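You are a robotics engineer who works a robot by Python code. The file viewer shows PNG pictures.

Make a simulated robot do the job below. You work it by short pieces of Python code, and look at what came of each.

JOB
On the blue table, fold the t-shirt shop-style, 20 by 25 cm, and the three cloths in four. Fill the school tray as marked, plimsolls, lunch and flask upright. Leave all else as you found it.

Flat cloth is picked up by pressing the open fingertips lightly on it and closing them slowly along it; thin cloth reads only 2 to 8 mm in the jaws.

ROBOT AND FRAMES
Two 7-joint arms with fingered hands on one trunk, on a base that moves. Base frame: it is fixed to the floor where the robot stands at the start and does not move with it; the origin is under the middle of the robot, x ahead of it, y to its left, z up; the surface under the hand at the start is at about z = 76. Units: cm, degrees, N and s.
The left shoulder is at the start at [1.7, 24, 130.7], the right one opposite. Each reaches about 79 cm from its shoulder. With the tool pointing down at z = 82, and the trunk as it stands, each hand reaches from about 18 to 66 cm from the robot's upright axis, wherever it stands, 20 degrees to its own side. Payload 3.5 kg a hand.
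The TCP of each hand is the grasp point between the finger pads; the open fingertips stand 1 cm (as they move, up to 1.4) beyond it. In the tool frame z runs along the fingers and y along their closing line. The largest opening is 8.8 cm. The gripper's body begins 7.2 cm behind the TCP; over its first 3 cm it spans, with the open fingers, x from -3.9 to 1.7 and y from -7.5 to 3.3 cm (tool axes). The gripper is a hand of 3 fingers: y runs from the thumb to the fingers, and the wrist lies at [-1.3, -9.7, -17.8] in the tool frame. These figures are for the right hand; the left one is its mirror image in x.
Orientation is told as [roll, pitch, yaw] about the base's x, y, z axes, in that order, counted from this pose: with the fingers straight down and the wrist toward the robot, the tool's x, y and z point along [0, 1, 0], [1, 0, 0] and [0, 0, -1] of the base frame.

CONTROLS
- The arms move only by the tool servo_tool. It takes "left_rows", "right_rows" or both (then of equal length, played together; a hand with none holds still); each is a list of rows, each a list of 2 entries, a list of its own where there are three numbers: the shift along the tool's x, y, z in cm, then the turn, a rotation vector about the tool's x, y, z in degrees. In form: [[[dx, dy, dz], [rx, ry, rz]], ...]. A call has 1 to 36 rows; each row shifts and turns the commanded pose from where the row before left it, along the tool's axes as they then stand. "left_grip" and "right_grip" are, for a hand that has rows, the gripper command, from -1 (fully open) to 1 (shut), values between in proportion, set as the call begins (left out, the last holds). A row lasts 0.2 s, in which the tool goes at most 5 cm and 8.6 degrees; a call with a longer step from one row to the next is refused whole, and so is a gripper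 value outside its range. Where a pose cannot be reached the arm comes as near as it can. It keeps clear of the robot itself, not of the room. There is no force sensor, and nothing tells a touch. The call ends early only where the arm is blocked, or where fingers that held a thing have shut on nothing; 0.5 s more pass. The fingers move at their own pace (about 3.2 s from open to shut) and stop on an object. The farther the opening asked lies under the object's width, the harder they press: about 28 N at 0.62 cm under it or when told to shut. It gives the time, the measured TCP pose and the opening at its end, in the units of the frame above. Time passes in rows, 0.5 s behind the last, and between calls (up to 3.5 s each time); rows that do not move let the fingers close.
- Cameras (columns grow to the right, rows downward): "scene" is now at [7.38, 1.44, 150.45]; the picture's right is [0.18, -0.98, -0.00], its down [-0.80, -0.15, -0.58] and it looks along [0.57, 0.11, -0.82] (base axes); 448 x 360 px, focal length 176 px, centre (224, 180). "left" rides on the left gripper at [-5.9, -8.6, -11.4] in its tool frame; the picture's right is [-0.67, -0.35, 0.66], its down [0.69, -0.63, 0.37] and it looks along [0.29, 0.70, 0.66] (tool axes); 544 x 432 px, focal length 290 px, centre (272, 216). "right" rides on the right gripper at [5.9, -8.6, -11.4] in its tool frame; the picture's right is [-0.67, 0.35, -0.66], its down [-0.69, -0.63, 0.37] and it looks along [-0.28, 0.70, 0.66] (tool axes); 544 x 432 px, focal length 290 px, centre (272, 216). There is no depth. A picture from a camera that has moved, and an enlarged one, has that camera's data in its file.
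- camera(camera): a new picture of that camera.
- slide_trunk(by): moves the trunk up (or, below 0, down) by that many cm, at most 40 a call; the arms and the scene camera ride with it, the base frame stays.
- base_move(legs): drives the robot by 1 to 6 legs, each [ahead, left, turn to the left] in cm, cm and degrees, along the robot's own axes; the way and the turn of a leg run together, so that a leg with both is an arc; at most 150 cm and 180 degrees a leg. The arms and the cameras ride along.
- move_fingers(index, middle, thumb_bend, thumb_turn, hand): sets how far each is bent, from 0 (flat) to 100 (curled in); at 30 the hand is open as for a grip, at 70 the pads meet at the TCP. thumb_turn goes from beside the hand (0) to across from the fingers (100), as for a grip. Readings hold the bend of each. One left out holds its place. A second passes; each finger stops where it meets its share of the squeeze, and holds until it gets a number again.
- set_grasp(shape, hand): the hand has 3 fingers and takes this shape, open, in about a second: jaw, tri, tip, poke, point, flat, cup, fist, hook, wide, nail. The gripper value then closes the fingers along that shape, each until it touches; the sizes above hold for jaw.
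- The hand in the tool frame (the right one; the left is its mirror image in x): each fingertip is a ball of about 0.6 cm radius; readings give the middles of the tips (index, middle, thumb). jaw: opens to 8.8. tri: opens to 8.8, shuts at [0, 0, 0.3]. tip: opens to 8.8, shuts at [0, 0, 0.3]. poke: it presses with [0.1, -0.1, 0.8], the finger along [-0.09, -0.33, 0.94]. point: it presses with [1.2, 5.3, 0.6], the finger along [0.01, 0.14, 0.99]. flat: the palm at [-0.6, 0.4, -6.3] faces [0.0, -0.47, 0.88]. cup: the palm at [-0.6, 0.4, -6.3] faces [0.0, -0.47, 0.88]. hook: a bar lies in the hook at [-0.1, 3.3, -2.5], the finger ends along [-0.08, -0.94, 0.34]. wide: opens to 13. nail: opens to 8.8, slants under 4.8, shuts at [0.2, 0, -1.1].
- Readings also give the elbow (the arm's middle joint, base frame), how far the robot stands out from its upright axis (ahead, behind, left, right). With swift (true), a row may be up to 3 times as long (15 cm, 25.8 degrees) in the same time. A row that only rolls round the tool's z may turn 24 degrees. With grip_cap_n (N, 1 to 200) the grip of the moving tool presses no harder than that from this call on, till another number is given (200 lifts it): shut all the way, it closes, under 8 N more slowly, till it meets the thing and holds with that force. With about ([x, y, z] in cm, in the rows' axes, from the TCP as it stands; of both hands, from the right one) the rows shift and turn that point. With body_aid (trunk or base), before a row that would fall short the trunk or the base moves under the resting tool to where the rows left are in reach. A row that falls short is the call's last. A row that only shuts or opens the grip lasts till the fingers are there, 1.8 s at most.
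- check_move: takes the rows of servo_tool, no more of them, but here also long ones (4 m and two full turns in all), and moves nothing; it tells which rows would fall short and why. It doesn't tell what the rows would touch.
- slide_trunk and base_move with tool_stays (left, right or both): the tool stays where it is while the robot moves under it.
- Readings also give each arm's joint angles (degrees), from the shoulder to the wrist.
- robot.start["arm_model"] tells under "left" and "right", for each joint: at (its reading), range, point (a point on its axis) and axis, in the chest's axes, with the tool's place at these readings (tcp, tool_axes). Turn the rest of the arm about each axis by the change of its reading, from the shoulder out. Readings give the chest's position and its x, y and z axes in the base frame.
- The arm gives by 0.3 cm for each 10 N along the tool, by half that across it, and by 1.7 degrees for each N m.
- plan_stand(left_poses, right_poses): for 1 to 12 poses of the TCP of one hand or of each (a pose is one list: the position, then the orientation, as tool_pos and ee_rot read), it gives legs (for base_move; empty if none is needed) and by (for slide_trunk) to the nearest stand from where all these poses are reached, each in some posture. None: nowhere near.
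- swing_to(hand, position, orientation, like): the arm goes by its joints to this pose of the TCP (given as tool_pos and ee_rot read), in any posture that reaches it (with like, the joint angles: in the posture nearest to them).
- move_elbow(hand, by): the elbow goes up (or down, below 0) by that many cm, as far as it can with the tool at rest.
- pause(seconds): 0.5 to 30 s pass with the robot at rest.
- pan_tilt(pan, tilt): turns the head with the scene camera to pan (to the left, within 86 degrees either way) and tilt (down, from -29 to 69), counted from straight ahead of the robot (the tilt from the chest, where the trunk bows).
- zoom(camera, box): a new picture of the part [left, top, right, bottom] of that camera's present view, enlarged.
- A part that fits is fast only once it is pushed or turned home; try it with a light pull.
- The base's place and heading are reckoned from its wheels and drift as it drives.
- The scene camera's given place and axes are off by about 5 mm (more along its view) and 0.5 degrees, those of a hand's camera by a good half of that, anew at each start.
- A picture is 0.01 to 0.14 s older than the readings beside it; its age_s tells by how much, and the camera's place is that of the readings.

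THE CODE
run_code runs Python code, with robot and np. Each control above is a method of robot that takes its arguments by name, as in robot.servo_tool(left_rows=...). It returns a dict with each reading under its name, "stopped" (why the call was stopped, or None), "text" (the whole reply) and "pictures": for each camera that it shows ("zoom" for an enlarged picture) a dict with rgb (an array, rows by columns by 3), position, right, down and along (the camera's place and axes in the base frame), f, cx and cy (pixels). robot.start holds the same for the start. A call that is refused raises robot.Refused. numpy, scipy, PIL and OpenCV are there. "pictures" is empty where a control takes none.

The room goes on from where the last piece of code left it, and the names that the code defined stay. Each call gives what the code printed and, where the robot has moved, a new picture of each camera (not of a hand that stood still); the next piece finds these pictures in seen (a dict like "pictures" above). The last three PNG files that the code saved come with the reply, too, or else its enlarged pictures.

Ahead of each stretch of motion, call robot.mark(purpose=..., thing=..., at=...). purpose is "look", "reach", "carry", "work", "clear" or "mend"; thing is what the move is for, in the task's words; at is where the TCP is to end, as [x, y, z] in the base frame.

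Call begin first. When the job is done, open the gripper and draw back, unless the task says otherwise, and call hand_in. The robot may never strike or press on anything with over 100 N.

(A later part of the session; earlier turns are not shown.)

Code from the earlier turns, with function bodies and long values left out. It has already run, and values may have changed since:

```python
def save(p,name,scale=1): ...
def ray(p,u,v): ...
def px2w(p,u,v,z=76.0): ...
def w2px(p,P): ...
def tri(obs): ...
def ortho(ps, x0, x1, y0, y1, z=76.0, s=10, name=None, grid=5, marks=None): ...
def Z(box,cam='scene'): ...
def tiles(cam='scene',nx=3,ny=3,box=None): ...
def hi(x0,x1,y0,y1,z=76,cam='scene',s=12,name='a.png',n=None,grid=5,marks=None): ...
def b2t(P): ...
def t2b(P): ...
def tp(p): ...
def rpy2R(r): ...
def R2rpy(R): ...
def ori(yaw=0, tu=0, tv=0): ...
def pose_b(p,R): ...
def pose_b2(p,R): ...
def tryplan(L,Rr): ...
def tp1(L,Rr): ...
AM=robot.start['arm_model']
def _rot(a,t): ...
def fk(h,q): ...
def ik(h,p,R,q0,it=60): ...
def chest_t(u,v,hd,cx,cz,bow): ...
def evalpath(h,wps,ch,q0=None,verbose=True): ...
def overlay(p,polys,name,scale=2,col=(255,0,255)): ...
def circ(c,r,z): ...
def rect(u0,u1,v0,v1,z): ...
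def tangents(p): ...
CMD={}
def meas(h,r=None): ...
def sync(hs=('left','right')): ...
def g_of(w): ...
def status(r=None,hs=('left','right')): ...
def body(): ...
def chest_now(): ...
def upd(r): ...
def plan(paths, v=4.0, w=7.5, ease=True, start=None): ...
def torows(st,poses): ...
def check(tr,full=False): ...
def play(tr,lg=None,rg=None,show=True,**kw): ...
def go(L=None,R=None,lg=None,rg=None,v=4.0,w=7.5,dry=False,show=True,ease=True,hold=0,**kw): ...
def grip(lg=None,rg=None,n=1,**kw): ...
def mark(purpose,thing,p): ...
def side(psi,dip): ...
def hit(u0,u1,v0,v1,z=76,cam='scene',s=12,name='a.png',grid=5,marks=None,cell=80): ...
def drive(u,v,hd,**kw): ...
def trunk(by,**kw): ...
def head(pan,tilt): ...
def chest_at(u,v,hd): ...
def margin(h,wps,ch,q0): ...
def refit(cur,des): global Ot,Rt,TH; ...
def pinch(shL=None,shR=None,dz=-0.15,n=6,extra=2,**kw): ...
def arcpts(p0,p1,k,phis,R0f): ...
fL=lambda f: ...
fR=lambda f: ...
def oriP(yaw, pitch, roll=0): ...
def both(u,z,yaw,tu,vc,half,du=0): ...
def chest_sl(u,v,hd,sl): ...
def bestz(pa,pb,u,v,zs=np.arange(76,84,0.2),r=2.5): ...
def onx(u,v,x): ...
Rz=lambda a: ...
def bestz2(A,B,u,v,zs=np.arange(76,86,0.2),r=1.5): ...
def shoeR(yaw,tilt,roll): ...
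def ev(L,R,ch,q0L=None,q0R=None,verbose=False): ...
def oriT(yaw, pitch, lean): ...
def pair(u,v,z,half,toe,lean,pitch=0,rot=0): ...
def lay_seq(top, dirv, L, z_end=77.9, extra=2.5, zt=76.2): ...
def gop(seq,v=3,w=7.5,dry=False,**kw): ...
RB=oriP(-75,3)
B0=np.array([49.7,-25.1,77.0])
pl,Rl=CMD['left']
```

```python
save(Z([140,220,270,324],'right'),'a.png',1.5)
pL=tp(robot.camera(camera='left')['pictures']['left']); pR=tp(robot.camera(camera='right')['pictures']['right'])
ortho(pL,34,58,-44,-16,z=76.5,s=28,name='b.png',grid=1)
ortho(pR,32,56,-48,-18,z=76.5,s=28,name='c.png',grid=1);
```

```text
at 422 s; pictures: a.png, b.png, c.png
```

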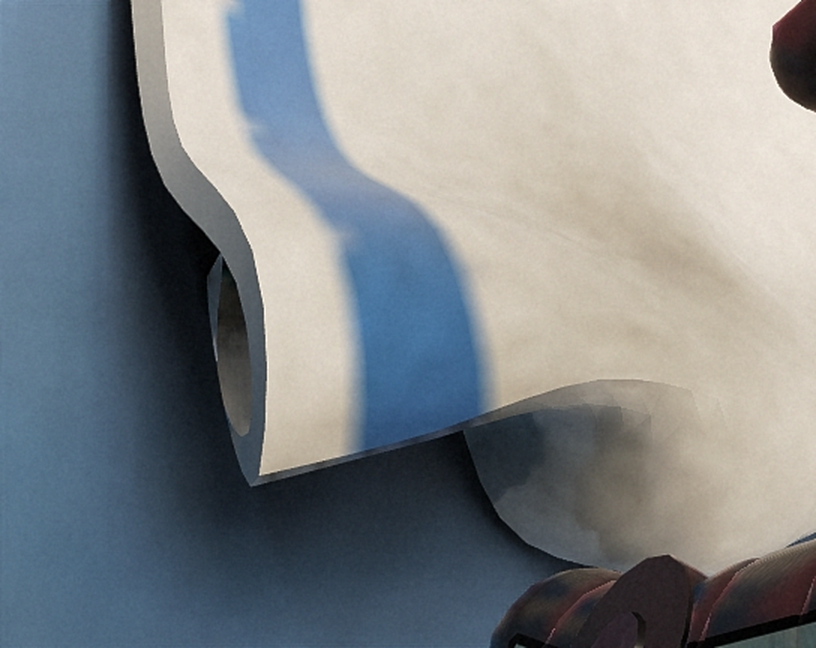

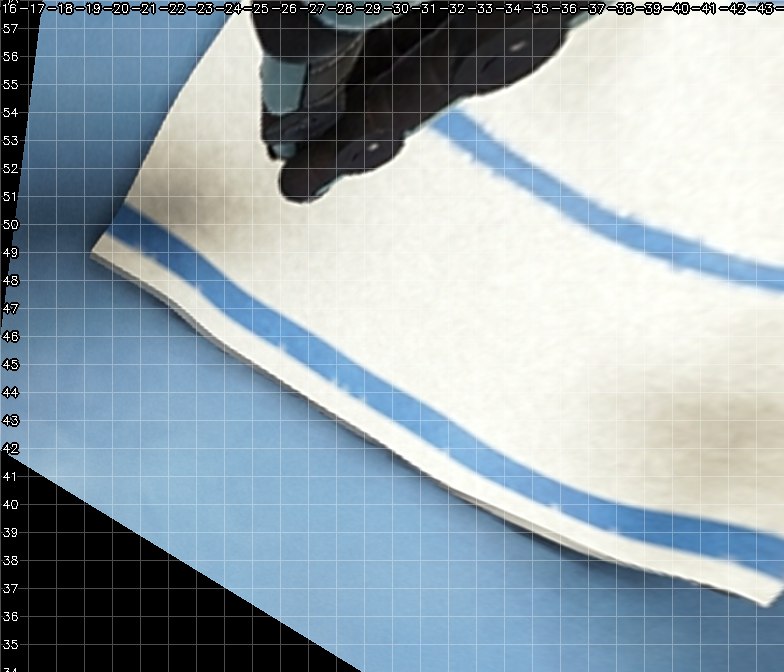

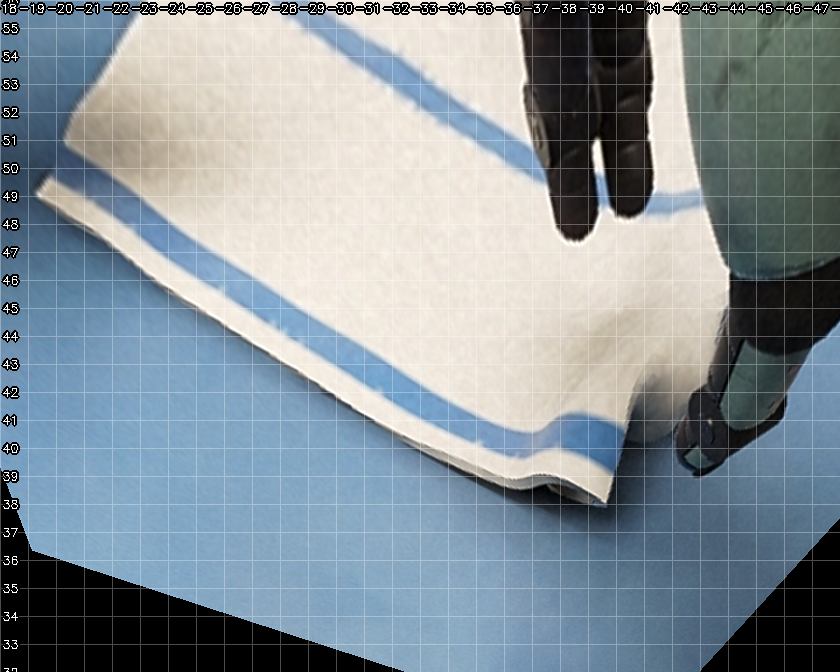

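```python
RB=oriP(-32,2); B0=np.array([50.95,-22.2,77.0])
mark('mend','striped cloth',B0)
go(L=[(B0+[-0.5,0,4],oriP(-50,2)),(B0+[0,0,2.5],RB)],v=1.2,w=5,lg=g_of(4.2),hold=1)
pL=tp(robot.camera(camera='left')['pictures']['left'])
ortho(pL,42,58,-32,-14,z=76.5,s=36,name='a.png',grid=1,marks=[B0]);
```

```text
left p [ 50.85 -22.1   79.44] dev [-0.1   0.1  -0.06] rdev 0.3 w 4.13 q [ 72  61 -83 122  48 -59  81] elb [ 35  10 106]
    tips [[52.84, -23.95, 79.16], [53.7, -22.66, 79.14], [48.49, -20.68, 79.17]] bend [51.0, 51.0, 51.0, 100.0]
at 424 s; pictures: scene, left, a.png
```

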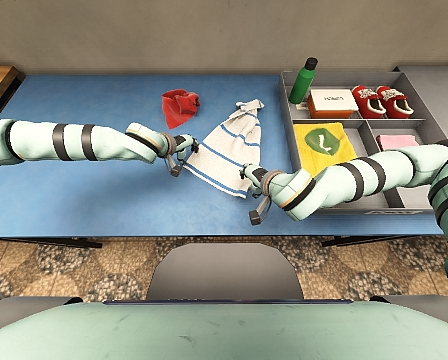

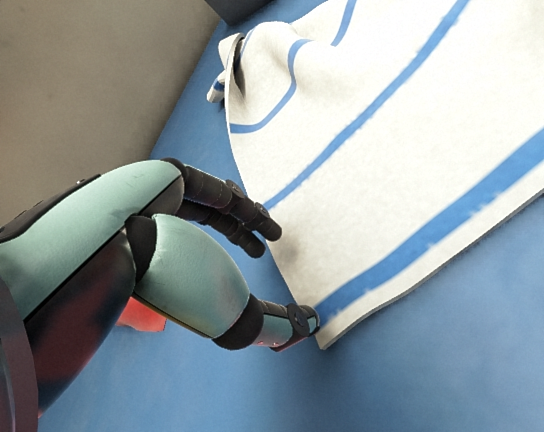

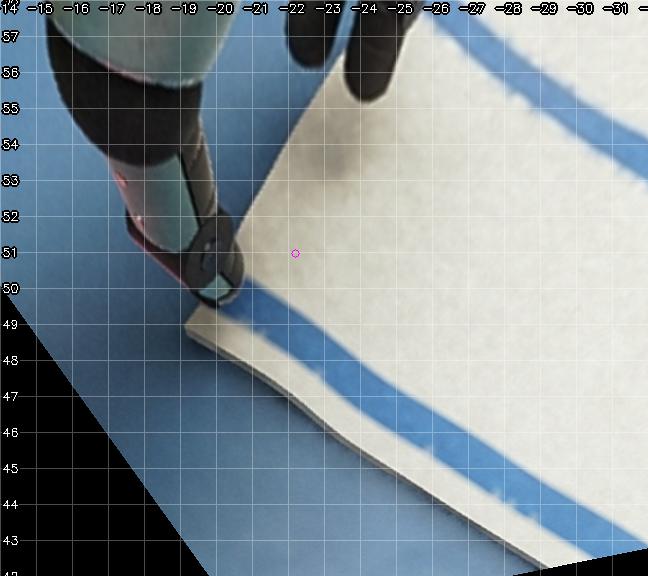

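```python
B0=np.array([51.15,-22.4,76.98])
go(L=[(B0,RB)],v=1.5)
r=pinch(0,None,dz=-0.1)
save(Z([220,200,420,360],'left'),'b.png',1.5)
save(Z([150,10,310,138],'right'),'c.png',1.5)
```

```text
left p [ 51.05 -22.32  77.23] dev [-0.1   0.08  0.25] rdev 0.2 w 4.21 q [ 70  59 -85 119  44 -57  82] elb [ 35  10 105]
    tips [[53.04, -24.16, 76.95], [53.86, -22.95, 76.99], [48.72, -20.72, 76.96]] bend [51.0, 51.0, 50.0, 100.0]
left p [ 51.06 -22.41  77.27] dev [-0.09 -0.01  0.39] rdev 0.4 w 0.0 q [ 70  59 -84 119  44 -57  82] elb [ 35  10 105]
    tips [[50.6, -22.78, 77.05], [51.83, -21.83, 76.93], [49.87, -21.66, 76.94]] bend [71.0, 71.0, 64.0, 100.0]
at 429 s; pictures: scene, left, b.png, c.png
```

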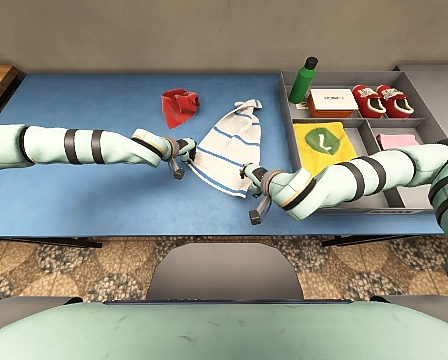

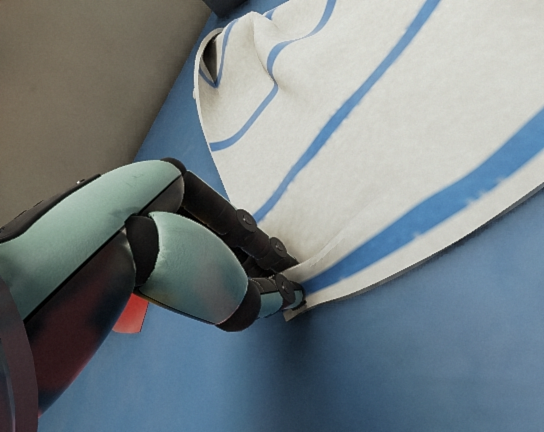

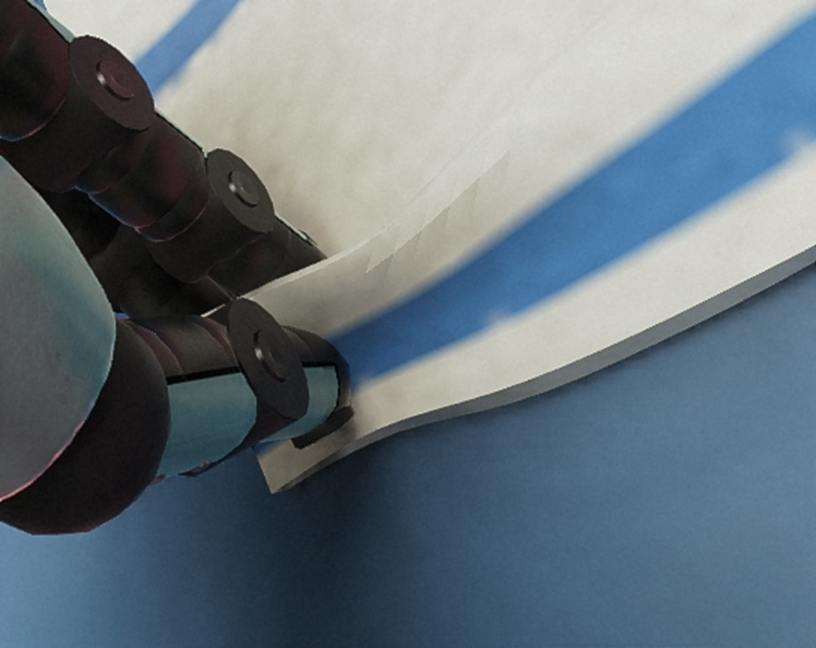

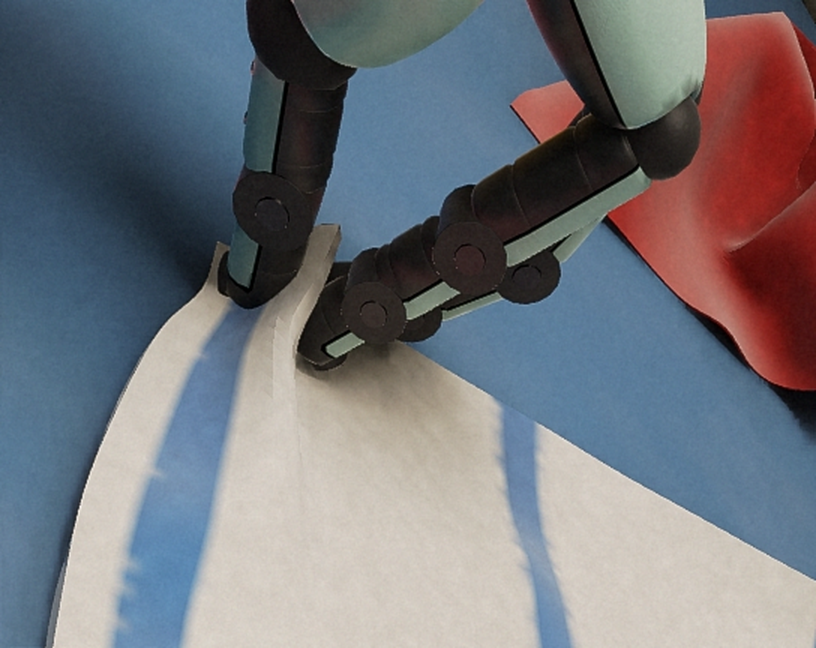

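```python
mark('work','striped cloth',[49,-7,83])
pl,Rl=CMD['left']; pr,Rr=CMD['right']
Lw=[(pl+[0.5,2,3.5],Rl),([51,-13,83],oriP(-25,4)),([49.5,-6.5,83],oriP(-20,5))]
Rw=[(pr+[0,0,2],Rr),([38.5,-38.5,85],oriP(18,3)),([38.5,-37,85],oriP(10,3))]
go(L=Lw,R=Rw,v=2.5,rg=g_of(4.2))
save(robot.camera(camera='right')['pictures']['right'],'b.png',1.5)
ts=hit(30,86,-54,-2,z=76.5,s=16,name='c.png',cell=60)
```

```text
left p [49.51 -6.37 82.92] dev [ 0.01  0.13 -0.08] rdev 0.1 w 0.0 q [ 65  91 -81 130  42 -42  79] elb [ 24  18 114]
    tips [[49.36, -6.84, 82.66], [49.99, -5.49, 82.61], [48.37, -5.98, 82.53]] bend [71.0, 71.0, 65.0, 100.0]
right p [ 38.51 -36.92  84.96] dev [ 0.01  0.08 -0.04] rdev 0.4 w 4.16 q [  16    0  -42  140   34 -142   80] elb [ 16 -55  81]
    tips [[40.98, -35.89, 84.79], [41.37, -37.35, 84.74], [35.77, -37.33, 84.6]] bend [51.0, 51.0, 50.0, 100.0]
at 432 s; pictures: scene, right, left, b.png, c.png
```

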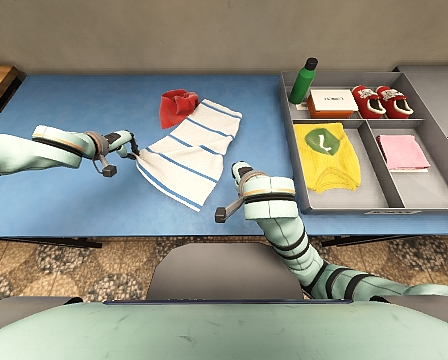

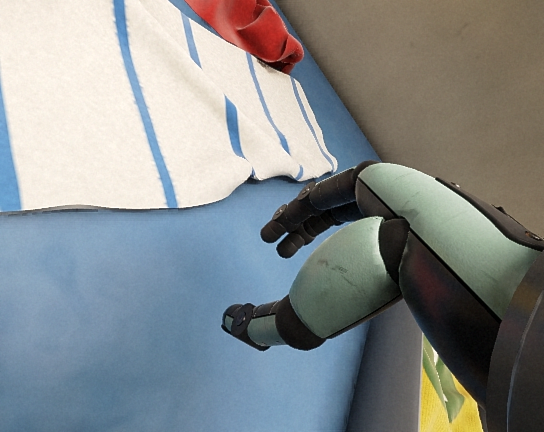

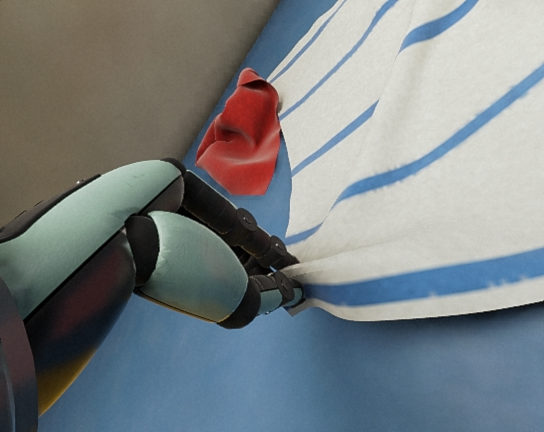

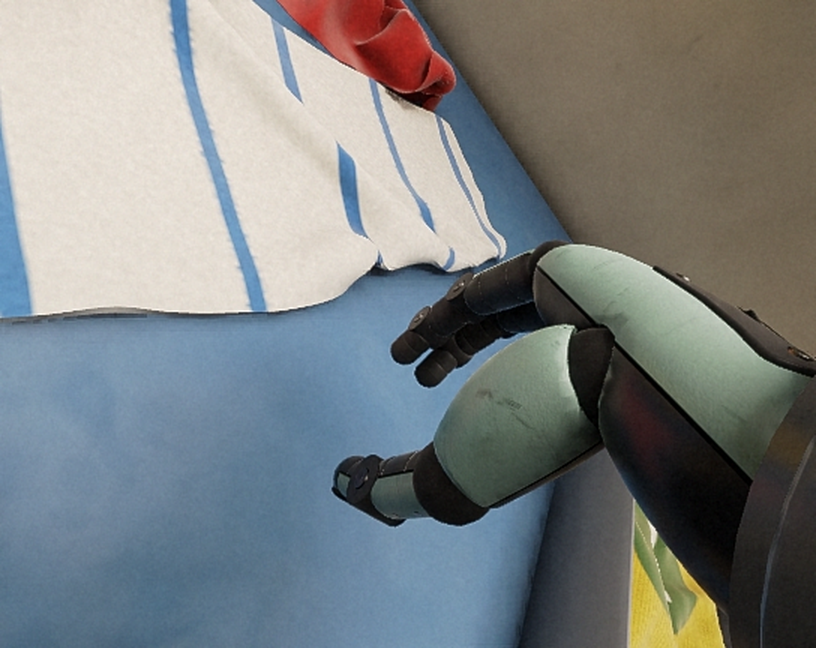

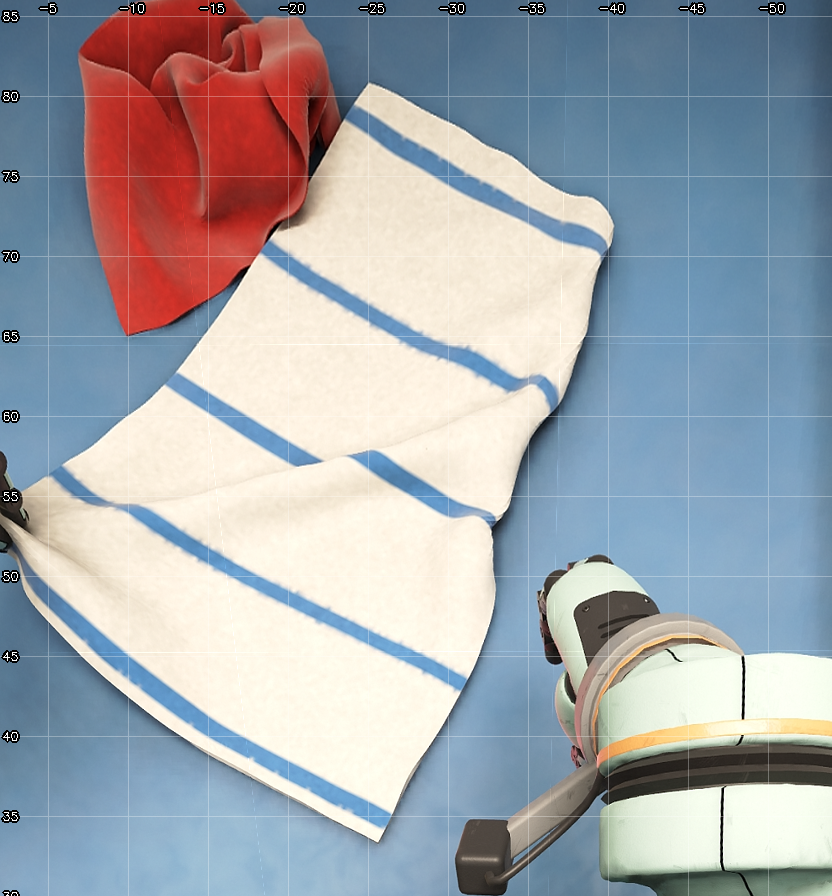

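```python
print(np.array(AM['right']['range']))
qLn=[65,91,-81,130,42,-42,79]; qRlow=[16,0,-42,140,34,-142,80]; qRhi=[65,52,-80,144,50,-101,114]
for bu,bv in ((4.2,-33.9),(-2,-33.9),(-2,-25)):
  for sl in (-19,-12,-5):
    ch=chest_sl(bu,bv,0,sl)
    print((bu,bv),sl,'A',ev(None,[([37.2,-25.7,82],oriP(-28,2)),([37.2,-25.7,77],oriP(-28,2))],ch,None,qRhi),end=' ')
    P=[pair(55,-38,105,13,0,0,30),pair(62,-38,121,13,0,0,55),pair(71,-38,118,13,0,0,60),pair(55,-38,103,13,0,0,40),pair(42,-38,89,13,0,0,20),pair(31.5,-38,78,13,0,0,10)]
    print(ev([a for a,b in P],[b for a,b in P],ch,qLn,qRhi))
for bu in (0,2,4):
    ch=chest_sl(bu,-38,0,-19)
    def seq(u,yaw,tu): return [([u,-38,77],ori(yaw,tu)),([u,-38,93],ori(yaw,tu)),([u,-30,87],ori(yaw,tu,-10)),([u,-21,78],ori(yaw,tu,-20))]
    print(bu,'Rfar',ev(seq(32,-90,-10),seq(68,90,10),ch),'Lfar',ev(seq(68,-90,10),seq(32,90,-10),ch))
```

```text
[[ -66.  170.]
 [ -23.  147.]
 [-147.  147.]
 [   2.  144.]
 [-164.  164.]
 [-164.  164.]
 [-172.  172.]]
(4.2, -33.9) -19 A [('r', [8.1, 0.0])] [('l', [0.0, 0.0, 0.0, 0.0, 4.0, 2.5]), ('r', [0.0, 0.0, 0.0, 0.0, 6.3, 4.3])]
(4.2, -33.9) -12 A [('r', [0.0, 0.0])] [('l', [0.0, 0.0, 0.0, 0.0, 0.0, 0.0]), ('r', [0.0, 0.0, 0.0, 0.0, 0.0, 0.0])]
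(4.2, -33.9) -5 A [('r', [0.0, 0.0])] [('l', [0.0, 0.0, 0.0, 0.0, 0.0, 0.0]), ('r', [0.0, 0.0, 0.0, 0.0, 0.0, 0.0])]
(-2, -33.9) -19 A [('r', [3.3, 0.0])] [('l', [0.0, 0.0, 0.0, 0.0, 0.0, 0.0]), ('r', [0.0, 0.0, 0.0, 0.0, 2.2, 2.8])]
(-2, -33.9) -12 A [('r', [0.0, 0.0])] [('l', [0.0, 0.0, 0.0, 0.0, 0.0, 0.0]), ('r', [0.0, 0.0, 0.0, 0.0, 0.0, 0.0])]
(-2, -33.9) -5 A [('r', [0.0, 0.0])] [('l', [0.0, 0.0, 0.0, 0.0, 0.0, 0.0]), ('r', [0.0, 0.0, 0.0, 0.0, 0.0, 0.0])]
(-2, -25) -19 A [('r', [6.7, 0.0])] [('l', [0.0, 0.0, 0.0, 0.0, 0.0, 0.0]), ('r', [0.0, 0.0, 0.0, 0.0, 2.8, 3.6])]
(-2, -25) -12 A [('r', [0.0, 0.0])] [('l', [0.0, 0.0, 0.0, 0.0, 0.0, 0.0]), ('r', [0.0, 0.0, 0.0, 0.0, 0.0, 0.0])]
(-2, -25) -5 A [('r', [0.0, 0.0])] [('l', [0.0, 0.0, 0.0, 0.0, 0.0, 0.0]), ('r', [0.0, 0.0, 0.0, 0.0, 0.0, 0.0])]
0 Rfar [('l', [0.0, 0.0, 0.0, 0.0]), ('r', [2.2, 0.0, 3.7, 15.9])] Lfar [('l', [2.2, 0.0, 0.0, 2.5]), ('r', [0.0, 0.0, 0.0, 0.0])]
2 Rfar [('l', [0.0, 0.0, 0.0, 0.0]), ('r', [0.8, 1.5, 1.6, 13.7])] Lfar [('l', [0.9, 0.0, 0.0, 1.1]), ('r', [0.0, 0.0, 0.0, 0.0])]
4 Rfar [('l', [0.0, 0.0, 0.0, 0.0]), ('r', [0.0, 0.0, 0.1, 6.6])] Lfar [('l', [0.0, 0.0, 0.0, 0.0]), ('r', [0.0, 0.0, 0.0, 0.0])]
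at 432 s; pictures: none, as the robot has not moved
```

```python
mark('reach','striped cloth',[37.2,-25.7,77])
trunk(9,tool_stays='both'); status()
RA=oriP(-26,2); A0=np.array([37.2,-25.6,77.0])
go(R=[(A0+[0,-2,5],oriP(-15,2)),(A0+[0,0,2.5],RA),(A0,RA)],dry=True)
```

```text
base(t) [  4.2 -33.9] hd 0.3 chest [  4.  -33.3 120.7] bow 4.7 trunk [-28.2, 17.2] out [49.0, 25.0, 57.0, 38.0] head [-0.1, 54.9] t 433.7
left p [49.47 -6.38 82.77] dev [0. 0. 0.] rdev 0.0 w 0.0 q [ 52  74 -84 112  27 -36  82] elb [ 24  16 116]
    tips [[49.32, -6.86, 82.51], [49.96, -5.5, 82.46], [48.33, -6.0, 82.38]] bend [71.0, 71.0, 65.0, 100.0]
right p [ 38.46 -36.86  84.9 ] dev [0. 0. 0.] rdev 0.0 w 4.16 q [  16   18  -52  126   26 -112   85] elb [ 16 -64  92]
    tips [[40.93, -35.83, 84.73], [41.32, -37.29, 84.68], [35.72, -37.27, 84.54]] bend [51.0, 51.0, 50.0, 100.0]
7 rows: every row is in reach
right fingertips at the last pose, as now bent (base frame): [[43.2, -17.9, 76.9], [43.0, -19.3, 76.9], [37.9, -17.1, 76.8]]
at 434 s; pictures: scene
```

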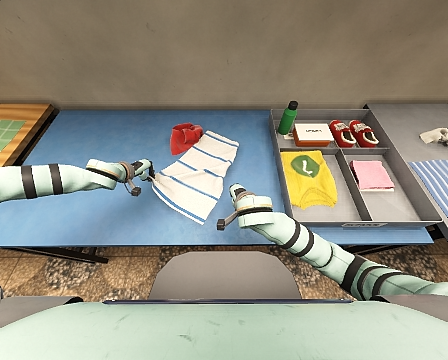

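```python
_=evalpath('right',[(A0+[0,-2,5],oriP(-15,2)),(A0+[0,0,2.5],RA),(A0,RA)],chest_now(),[16,18,-52,126,26,-112,85])
_=evalpath('right',[(A0+[0,-2,5],oriP(-15,2)),(A0+[0,0,2.5],RA),(A0,RA)],chest_now(),qRhi)
ts=hit(28,50,-38,-14,z=76.5,s=30,name='c.png',cell=50,grid=1)
```

```text
right [ 37.2 -27.6  82. ] err 0.0 0 q [  13   -8  -56  100    6 -122  108] elb [ 14 -50  92] wr [ 27 -26  99]
right [ 37.2 -25.6  79.5] err 0.0 0 q [  13  -15  -55   87    0 -122  120] elb [ 13 -47  93] wr [ 27 -22  97]
right [ 37.2 -25.6  77. ] err 0.0 0 q [  14  -14  -56   83    1 -118  122] elb [ 14 -47  92] wr [ 27 -22  94]
right [ 37.2 -27.6  82. ] err 0.0 0 q [  46    6  -78  101   57 -142  158] elb [ 29 -55  98] wr [ 27 -26  99]
right [ 37.2 -25.6  79.5] err 0.0 0 q [  39   -3  -74   88   51 -143  162] elb [ 25 -51  96] wr [ 27 -22  97]
right [ 37.2 -25.6  77. ] err 0.0 0 q [  39   -3  -76   84   45 -136  158] elb [ 25 -51  96] wr [ 27 -22  94]
at 434 s; pictures: c.png
```

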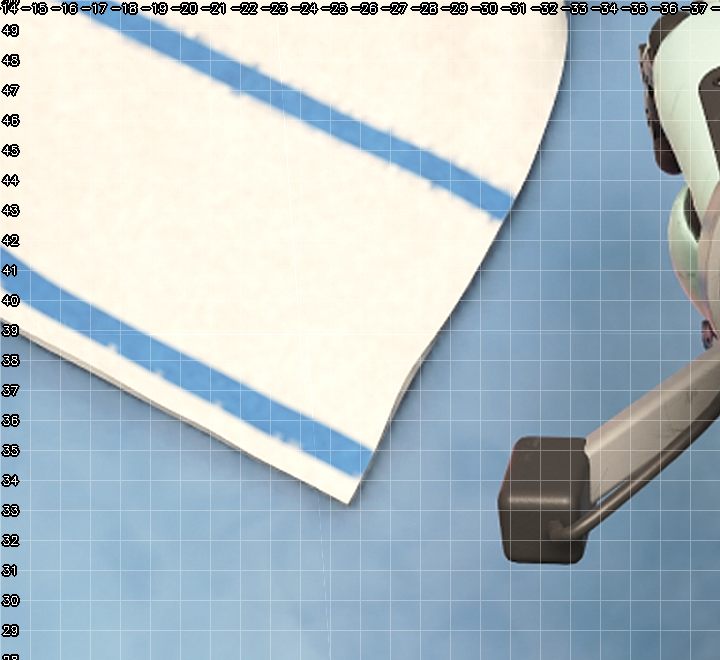

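```python
RA=oriP(-27,2); A0=np.array([37.0,-25.5,77.0])
go(R=[(A0+[0,-3,5.5],oriP(-13,2)),(A0+[0,0,2.5],RA)],v=3,rg=g_of(4.2))
pR=tp(robot.camera(camera='right')['pictures']['right'])
ortho(pR,28,44,-33,-15,z=76.5,s=36,name='a.png',grid=1,marks=[A0]);
```

```text
right p [ 37.03 -25.54  79.53] dev [ 0.03 -0.04  0.03] rdev 0.3 w 4.16 q [  46   -2  -79   89   62 -146  173] elb [ 28 -51  98]
    tips [[39.62, -26.21, 79.33], [39.04, -27.61, 79.26], [34.49, -24.3, 79.27]] bend [51.0, 51.0, 50.0, 100.0]
at 436 s; pictures: scene, right, a.png
```

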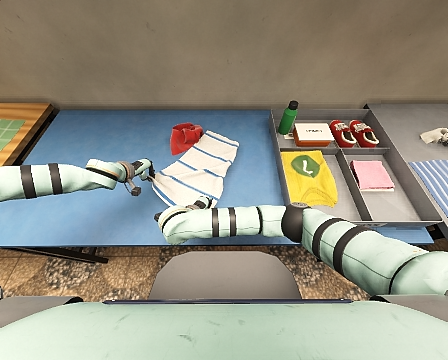

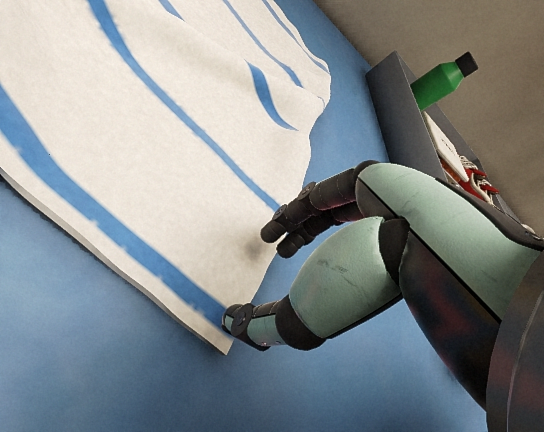

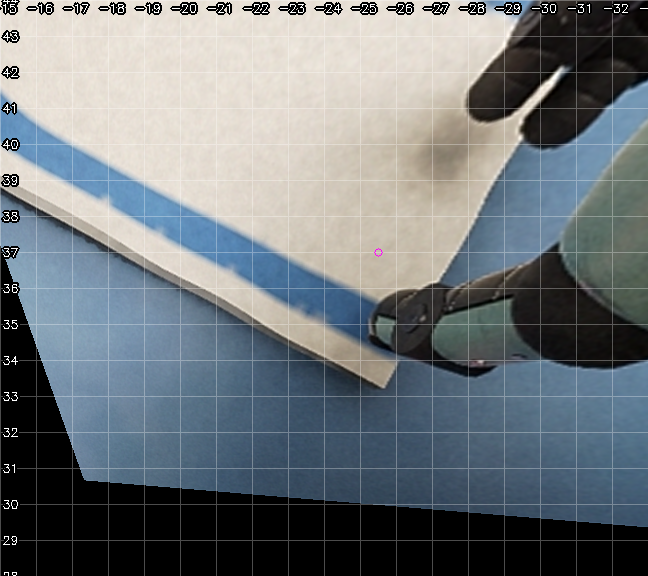

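```python
A0=np.array([37.15,-25.65,76.98])
go(R=[(A0,RA)],v=1.5)
r=pinch(None,0,dz=-0.1)
save(Z([140,200,340,360],'right'),'b.png',1.5)
```

```text
right p [ 37.17 -25.63  77.27] dev [0.02 0.02 0.29] rdev 0.4 w 4.16 q [  46   -2  -82   85   57 -138  169] elb [ 28 -51  98]
    tips [[39.84, -26.35, 77.01], [39.2, -27.69, 76.99], [34.74, -24.36, 76.98]] bend [51.0, 51.0, 50.0, 100.0]
right p [ 37.17 -25.57  77.26] dev [0.02 0.08 0.38] rdev 0.4 w 0.0 q [  46   -2  -82   85   57 -138  169] elb [ 28 -51  98]
    tips [[37.5, -25.17, 76.97], [36.73, -26.53, 77.08], [36.21, -25.02, 76.96]] bend [71.0, 72.0, 67.0, 100.0]
at 441 s; pictures: scene, right, b.png
```

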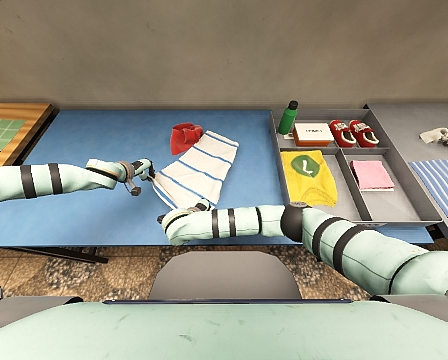

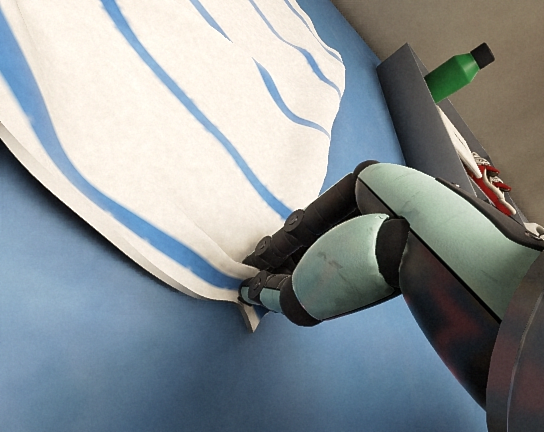

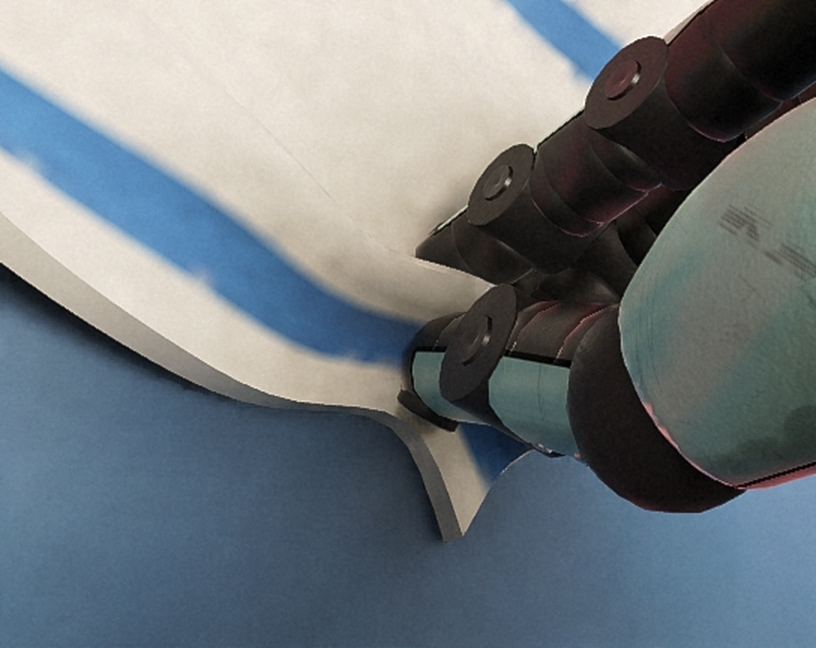

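```python
mark('work','striped cloth',[60,-51,121])
def pair2(u,v,z,half,pitch,rot=0,toe=0):
    Q=Rz(rot); c=np.array([u,v,z],float)
    return (c+Q@np.array([0,half,0]),Q@oriP(-toe,pitch)),(c+Q@np.array([0,-half,0]),Q@oriP(toe,pitch))
seq=[pair2(44.5,-18,86,12,8,-27,3),pair2(49,-27,98,12.2,22,-14,5),pair2(55,-35,111,12.3,38,-4,5),pair2(60,-38.5,121,12.4,50,0,5)]
gop(seq,dry=True); gop(seq,v=3.5)
head(0,45)
save(robot.camera(camera='scene')['pictures']['scene'],'a.png',2)
save(robot.camera(camera='left')['pictures']['left'],'b.png',1.5)
save(robot.camera(camera='right')['pictures']['right'],'c.png',1.5)
```

```text
20 rows: every row is in reach
left fingertips at the last pose, as now bent (base frame): [[63.1, -14.0, 121.0], [63.0, -12.6, 121.1], [62.3, -13.6, 120.1]]
right fingertips at the last pose, as now bent (base frame): [[68.2, -37.4, 121.0], [68.5, -38.8, 120.9], [67.6, -38.1, 120.0]]
left p [ 59.85 -26.12 121.13] dev [-0.15 -0.02  0.13] rdev 0.2 w 0.0 q [  80   51  -59  123   38 -101  112] elb [ 36   5 121]
    tips [[60.05, -26.75, 121.02], [60.28, -25.19, 120.96], [59.28, -26.04, 120.19]] bend [71.0, 71.0, 66.0, 100.0]
right p [ 59.97 -51.04 121.07] dev [-0.03 -0.14  0.07] rdev 0.3 w 0.0 q [ 62  66 -42 129  34 -83  98] elb [ 29 -80 118]
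    tips [[60.24, -50.41, 121.01], [60.29, -52.0, 120.83], [59.61, -51.05, 120.23]] bend [70.0, 72.0, 68.0, 100.0]
at 448 s; pictures: scene, right, left, a.png, b.png, c.png
```

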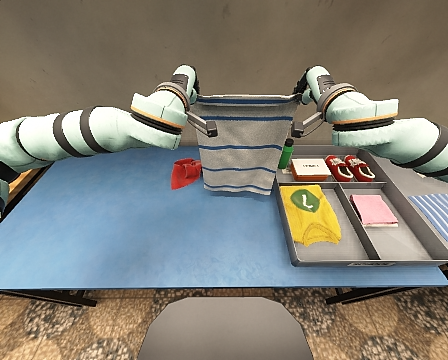

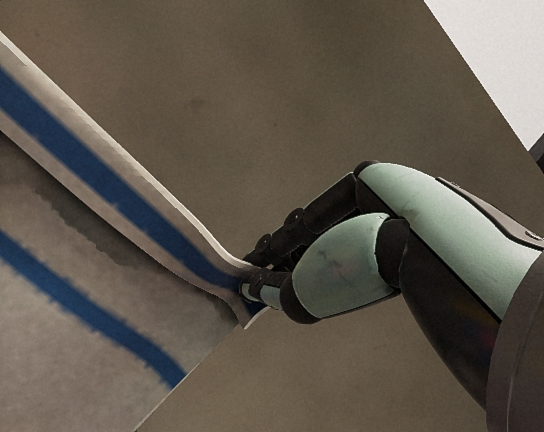

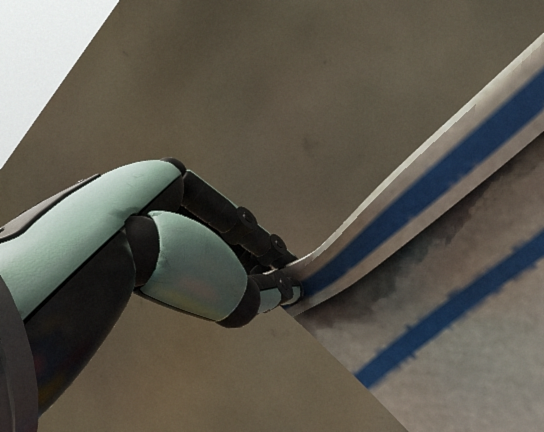

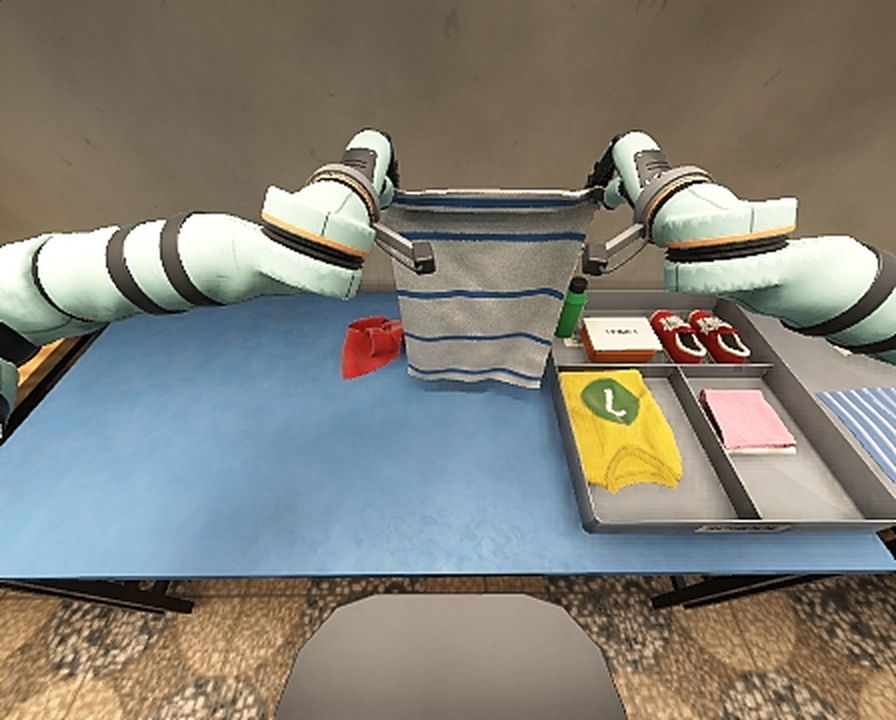

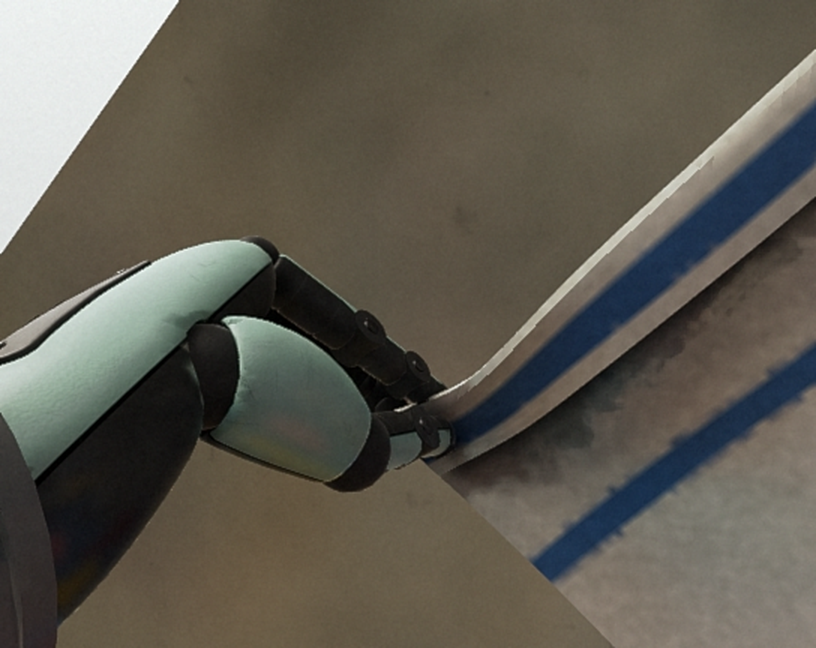

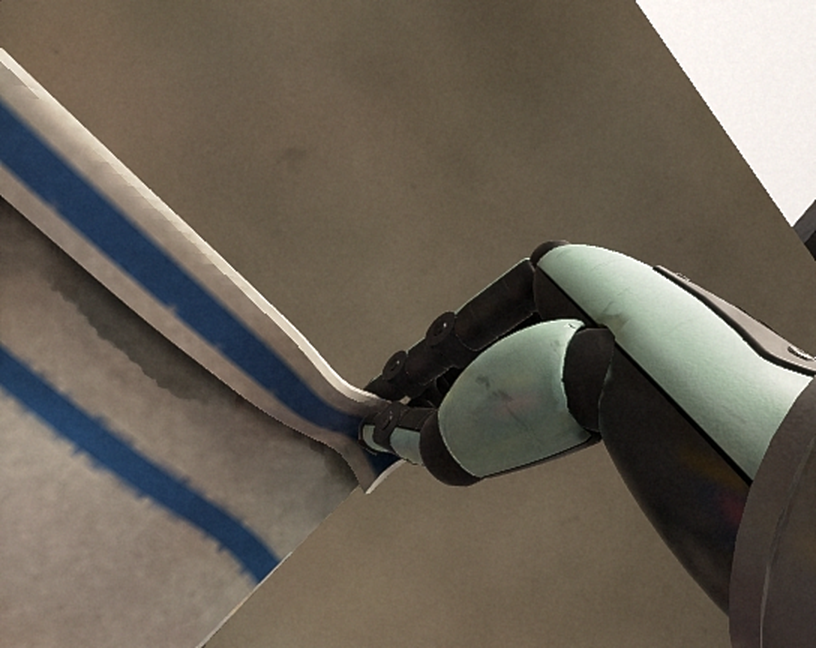

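```python
z=tp(Z([170,85,320,205])); save(z,'a.png',2)
def onplane(p,x,y,ax,val):
    o,d=ray(p,x,y); return o+d*(val-o[ax])/d[ax]
ps=tp(robot.camera(camera='scene')['pictures']['scene'])
for nm,(x,y) in dict(bl=(204,188),br=(270,194),s2l=(195.5,118),s2r=(292.5,118),s3l=(199,146),s3r=(283,148)).items():
    print(nm,np.round(onplane(ps,x,y,0,60.3),1))
```

```text
bl [ 60.3 -25.1  83.5]
br [ 60.3 -53.   79.4]
s2l [ 60.3 -25.6 114.9]
s2r [ 60.3 -52.1 115. ]
s3l [ 60.3 -25.5 105.3]
s3r [ 60.3 -52.2 104.5]
at 449 s; pictures: a.png
```

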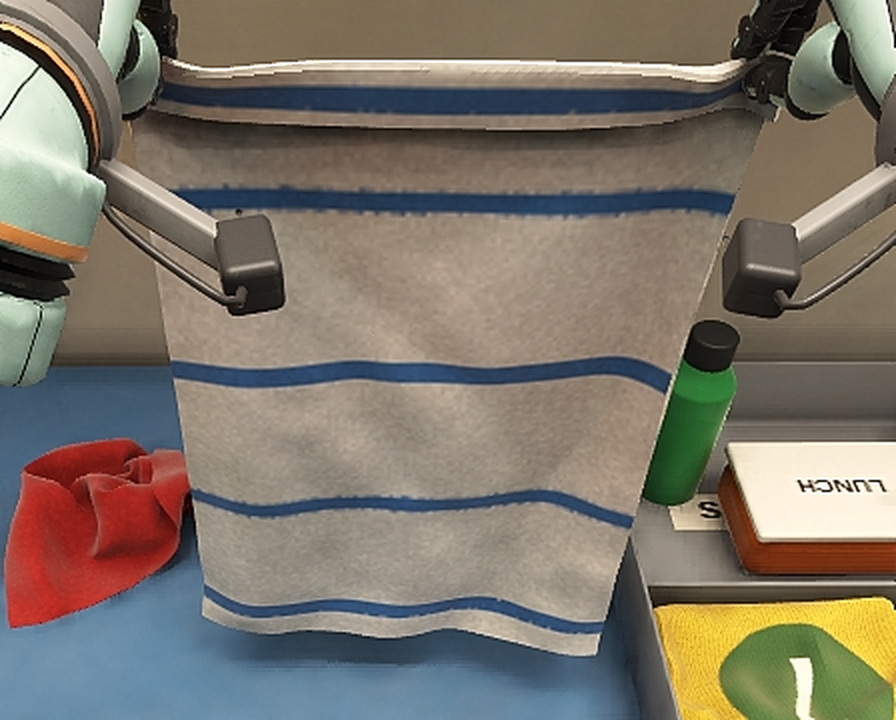

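```python
vc=-38.3
pts=[(68,120.5,54),(73.5,117.5,56),(70.5,114.5,52),(63.3,109.2,45),(53.8,101.7,34),(45.3,93.7,22),(38.8,86.2,10),(35.3,81.9,2),(33.5,80.4,-5),(34.3,78.3,-12)]
seq=[pair2(u,vc,z,12.4,pt,0,5) for u,z,pt in pts]
gop(seq,dry=True)
_=evalpath('right',[b for a,b in seq],chest_now(),[62,66,-42,129,34,-83,98])
```

```text
26 rows: every row is in reach
left fingertips at the last pose, as now bent (base frame): [[37.8, -19.3, 78.1], [37.8, -17.7, 78.0], [36.7, -18.8, 78.4]]
right fingertips at the last pose, as now bent (base frame): [[42.9, -42.4, 78.0], [43.2, -44.0, 78.0], [42.1, -43.2, 78.3]]
right [ 68.  -50.7 120.5] err 0.0 0 q [ 65  58 -46 110  20 -68  93] elb [ 32 -77 117] wr [ 48 -54 123]
right [ 73.5 -50.7 117.5] err 0.0 0 q [ 65  51 -49  96   8 -56  93] elb [ 34 -74 115] wr [ 54 -54 119]
right [ 70.5 -50.7 114.5] err 0.0 0 q [ 61  54 -49 103  12 -61  94] elb [ 33 -76 114] wr [ 51 -54 118]
right [ 63.3 -50.7 109.2] err 0.0 0 q [ 52  58 -48 118  18 -73  97] elb [ 30 -78 112] wr [ 44 -54 115]
right [ 53.8 -50.7 101.7] err 0.0 0 q [ 41  60 -50 133  23 -86 102] elb [ 26 -80 109] wr [ 36 -54 111]
right [ 45.3 -50.7  93.7] err 0.0 0 q [ 30  59 -55 140  24 -93 105] elb [ 22 -81 106] wr [ 30 -53 107]
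right [ 38.8 -50.7  86.2] err 0.0 0 q [ 23  57 -61 139  24 -94 106] elb [ 19 -81 104] wr [ 26 -53 102]
right [ 35.3 -50.7  81.9] err 0.0 0 q [ 20  56 -64 137  25 -93 105] elb [ 17 -80 102] wr [ 25 -53  99]
right [ 33.5 -50.7  80.4] err 0.0 0 q [ 20  55 -64 135  33 -94 104] elb [ 17 -80 102] wr [ 26 -53  99]
right [ 34.3 -50.7  78.3] err 0.0 0 q [ 24  53 -63 129  42 -92 100] elb [ 19 -79 102] wr [ 29 -52  98]
at 449 s; pictures: scene
```

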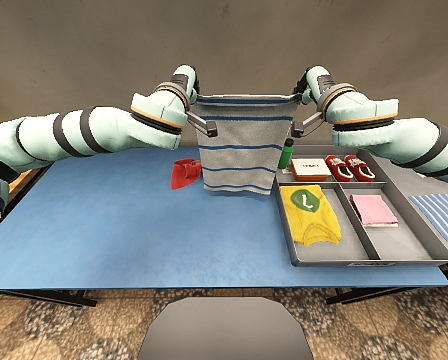

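```python
mark('work','striped cloth',[34.3,-50.7,78.3])
gop(seq[:9],v=[2.5,2.0,2.0,3,3.5,3.5,3,2.5,2])
head(0,58)
ts=hit(24,84,-60,-14,z=76.5,s=15,name='c.png',cell=70)
save(robot.camera(camera='left')['pictures']['left'],'a.png',1.5)
save(robot.camera(camera='right')['pictures']['right'],'b.png',1.5)
```

```text
left p [ 33.48 -25.94  80.5 ] dev [-0.02 -0.04  0.1 ] rdev 0.3 w 0.0 q [  38   38  -80  129   43 -113  125] elb [ 26   5 100]
    tips [[33.48, -26.4, 80.17], [33.62, -24.97, 80.09], [32.28, -25.82, 80.25]] bend [71.0, 71.0, 66.0, 100.0]
right p [ 33.52 -50.77  80.44] dev [ 0.02 -0.07  0.04] rdev 0.4 w 0.0 q [ 22  56 -66 136  33 -94 106] elb [ 18 -80 103]
    tips [[33.5, -50.18, 80.12], [33.67, -51.67, 80.31], [32.53, -50.92, 80.24]] bend [71.0, 72.0, 68.0, 100.0]
at 456 s; pictures: scene, right, left, c.png, a.png, b.png
```

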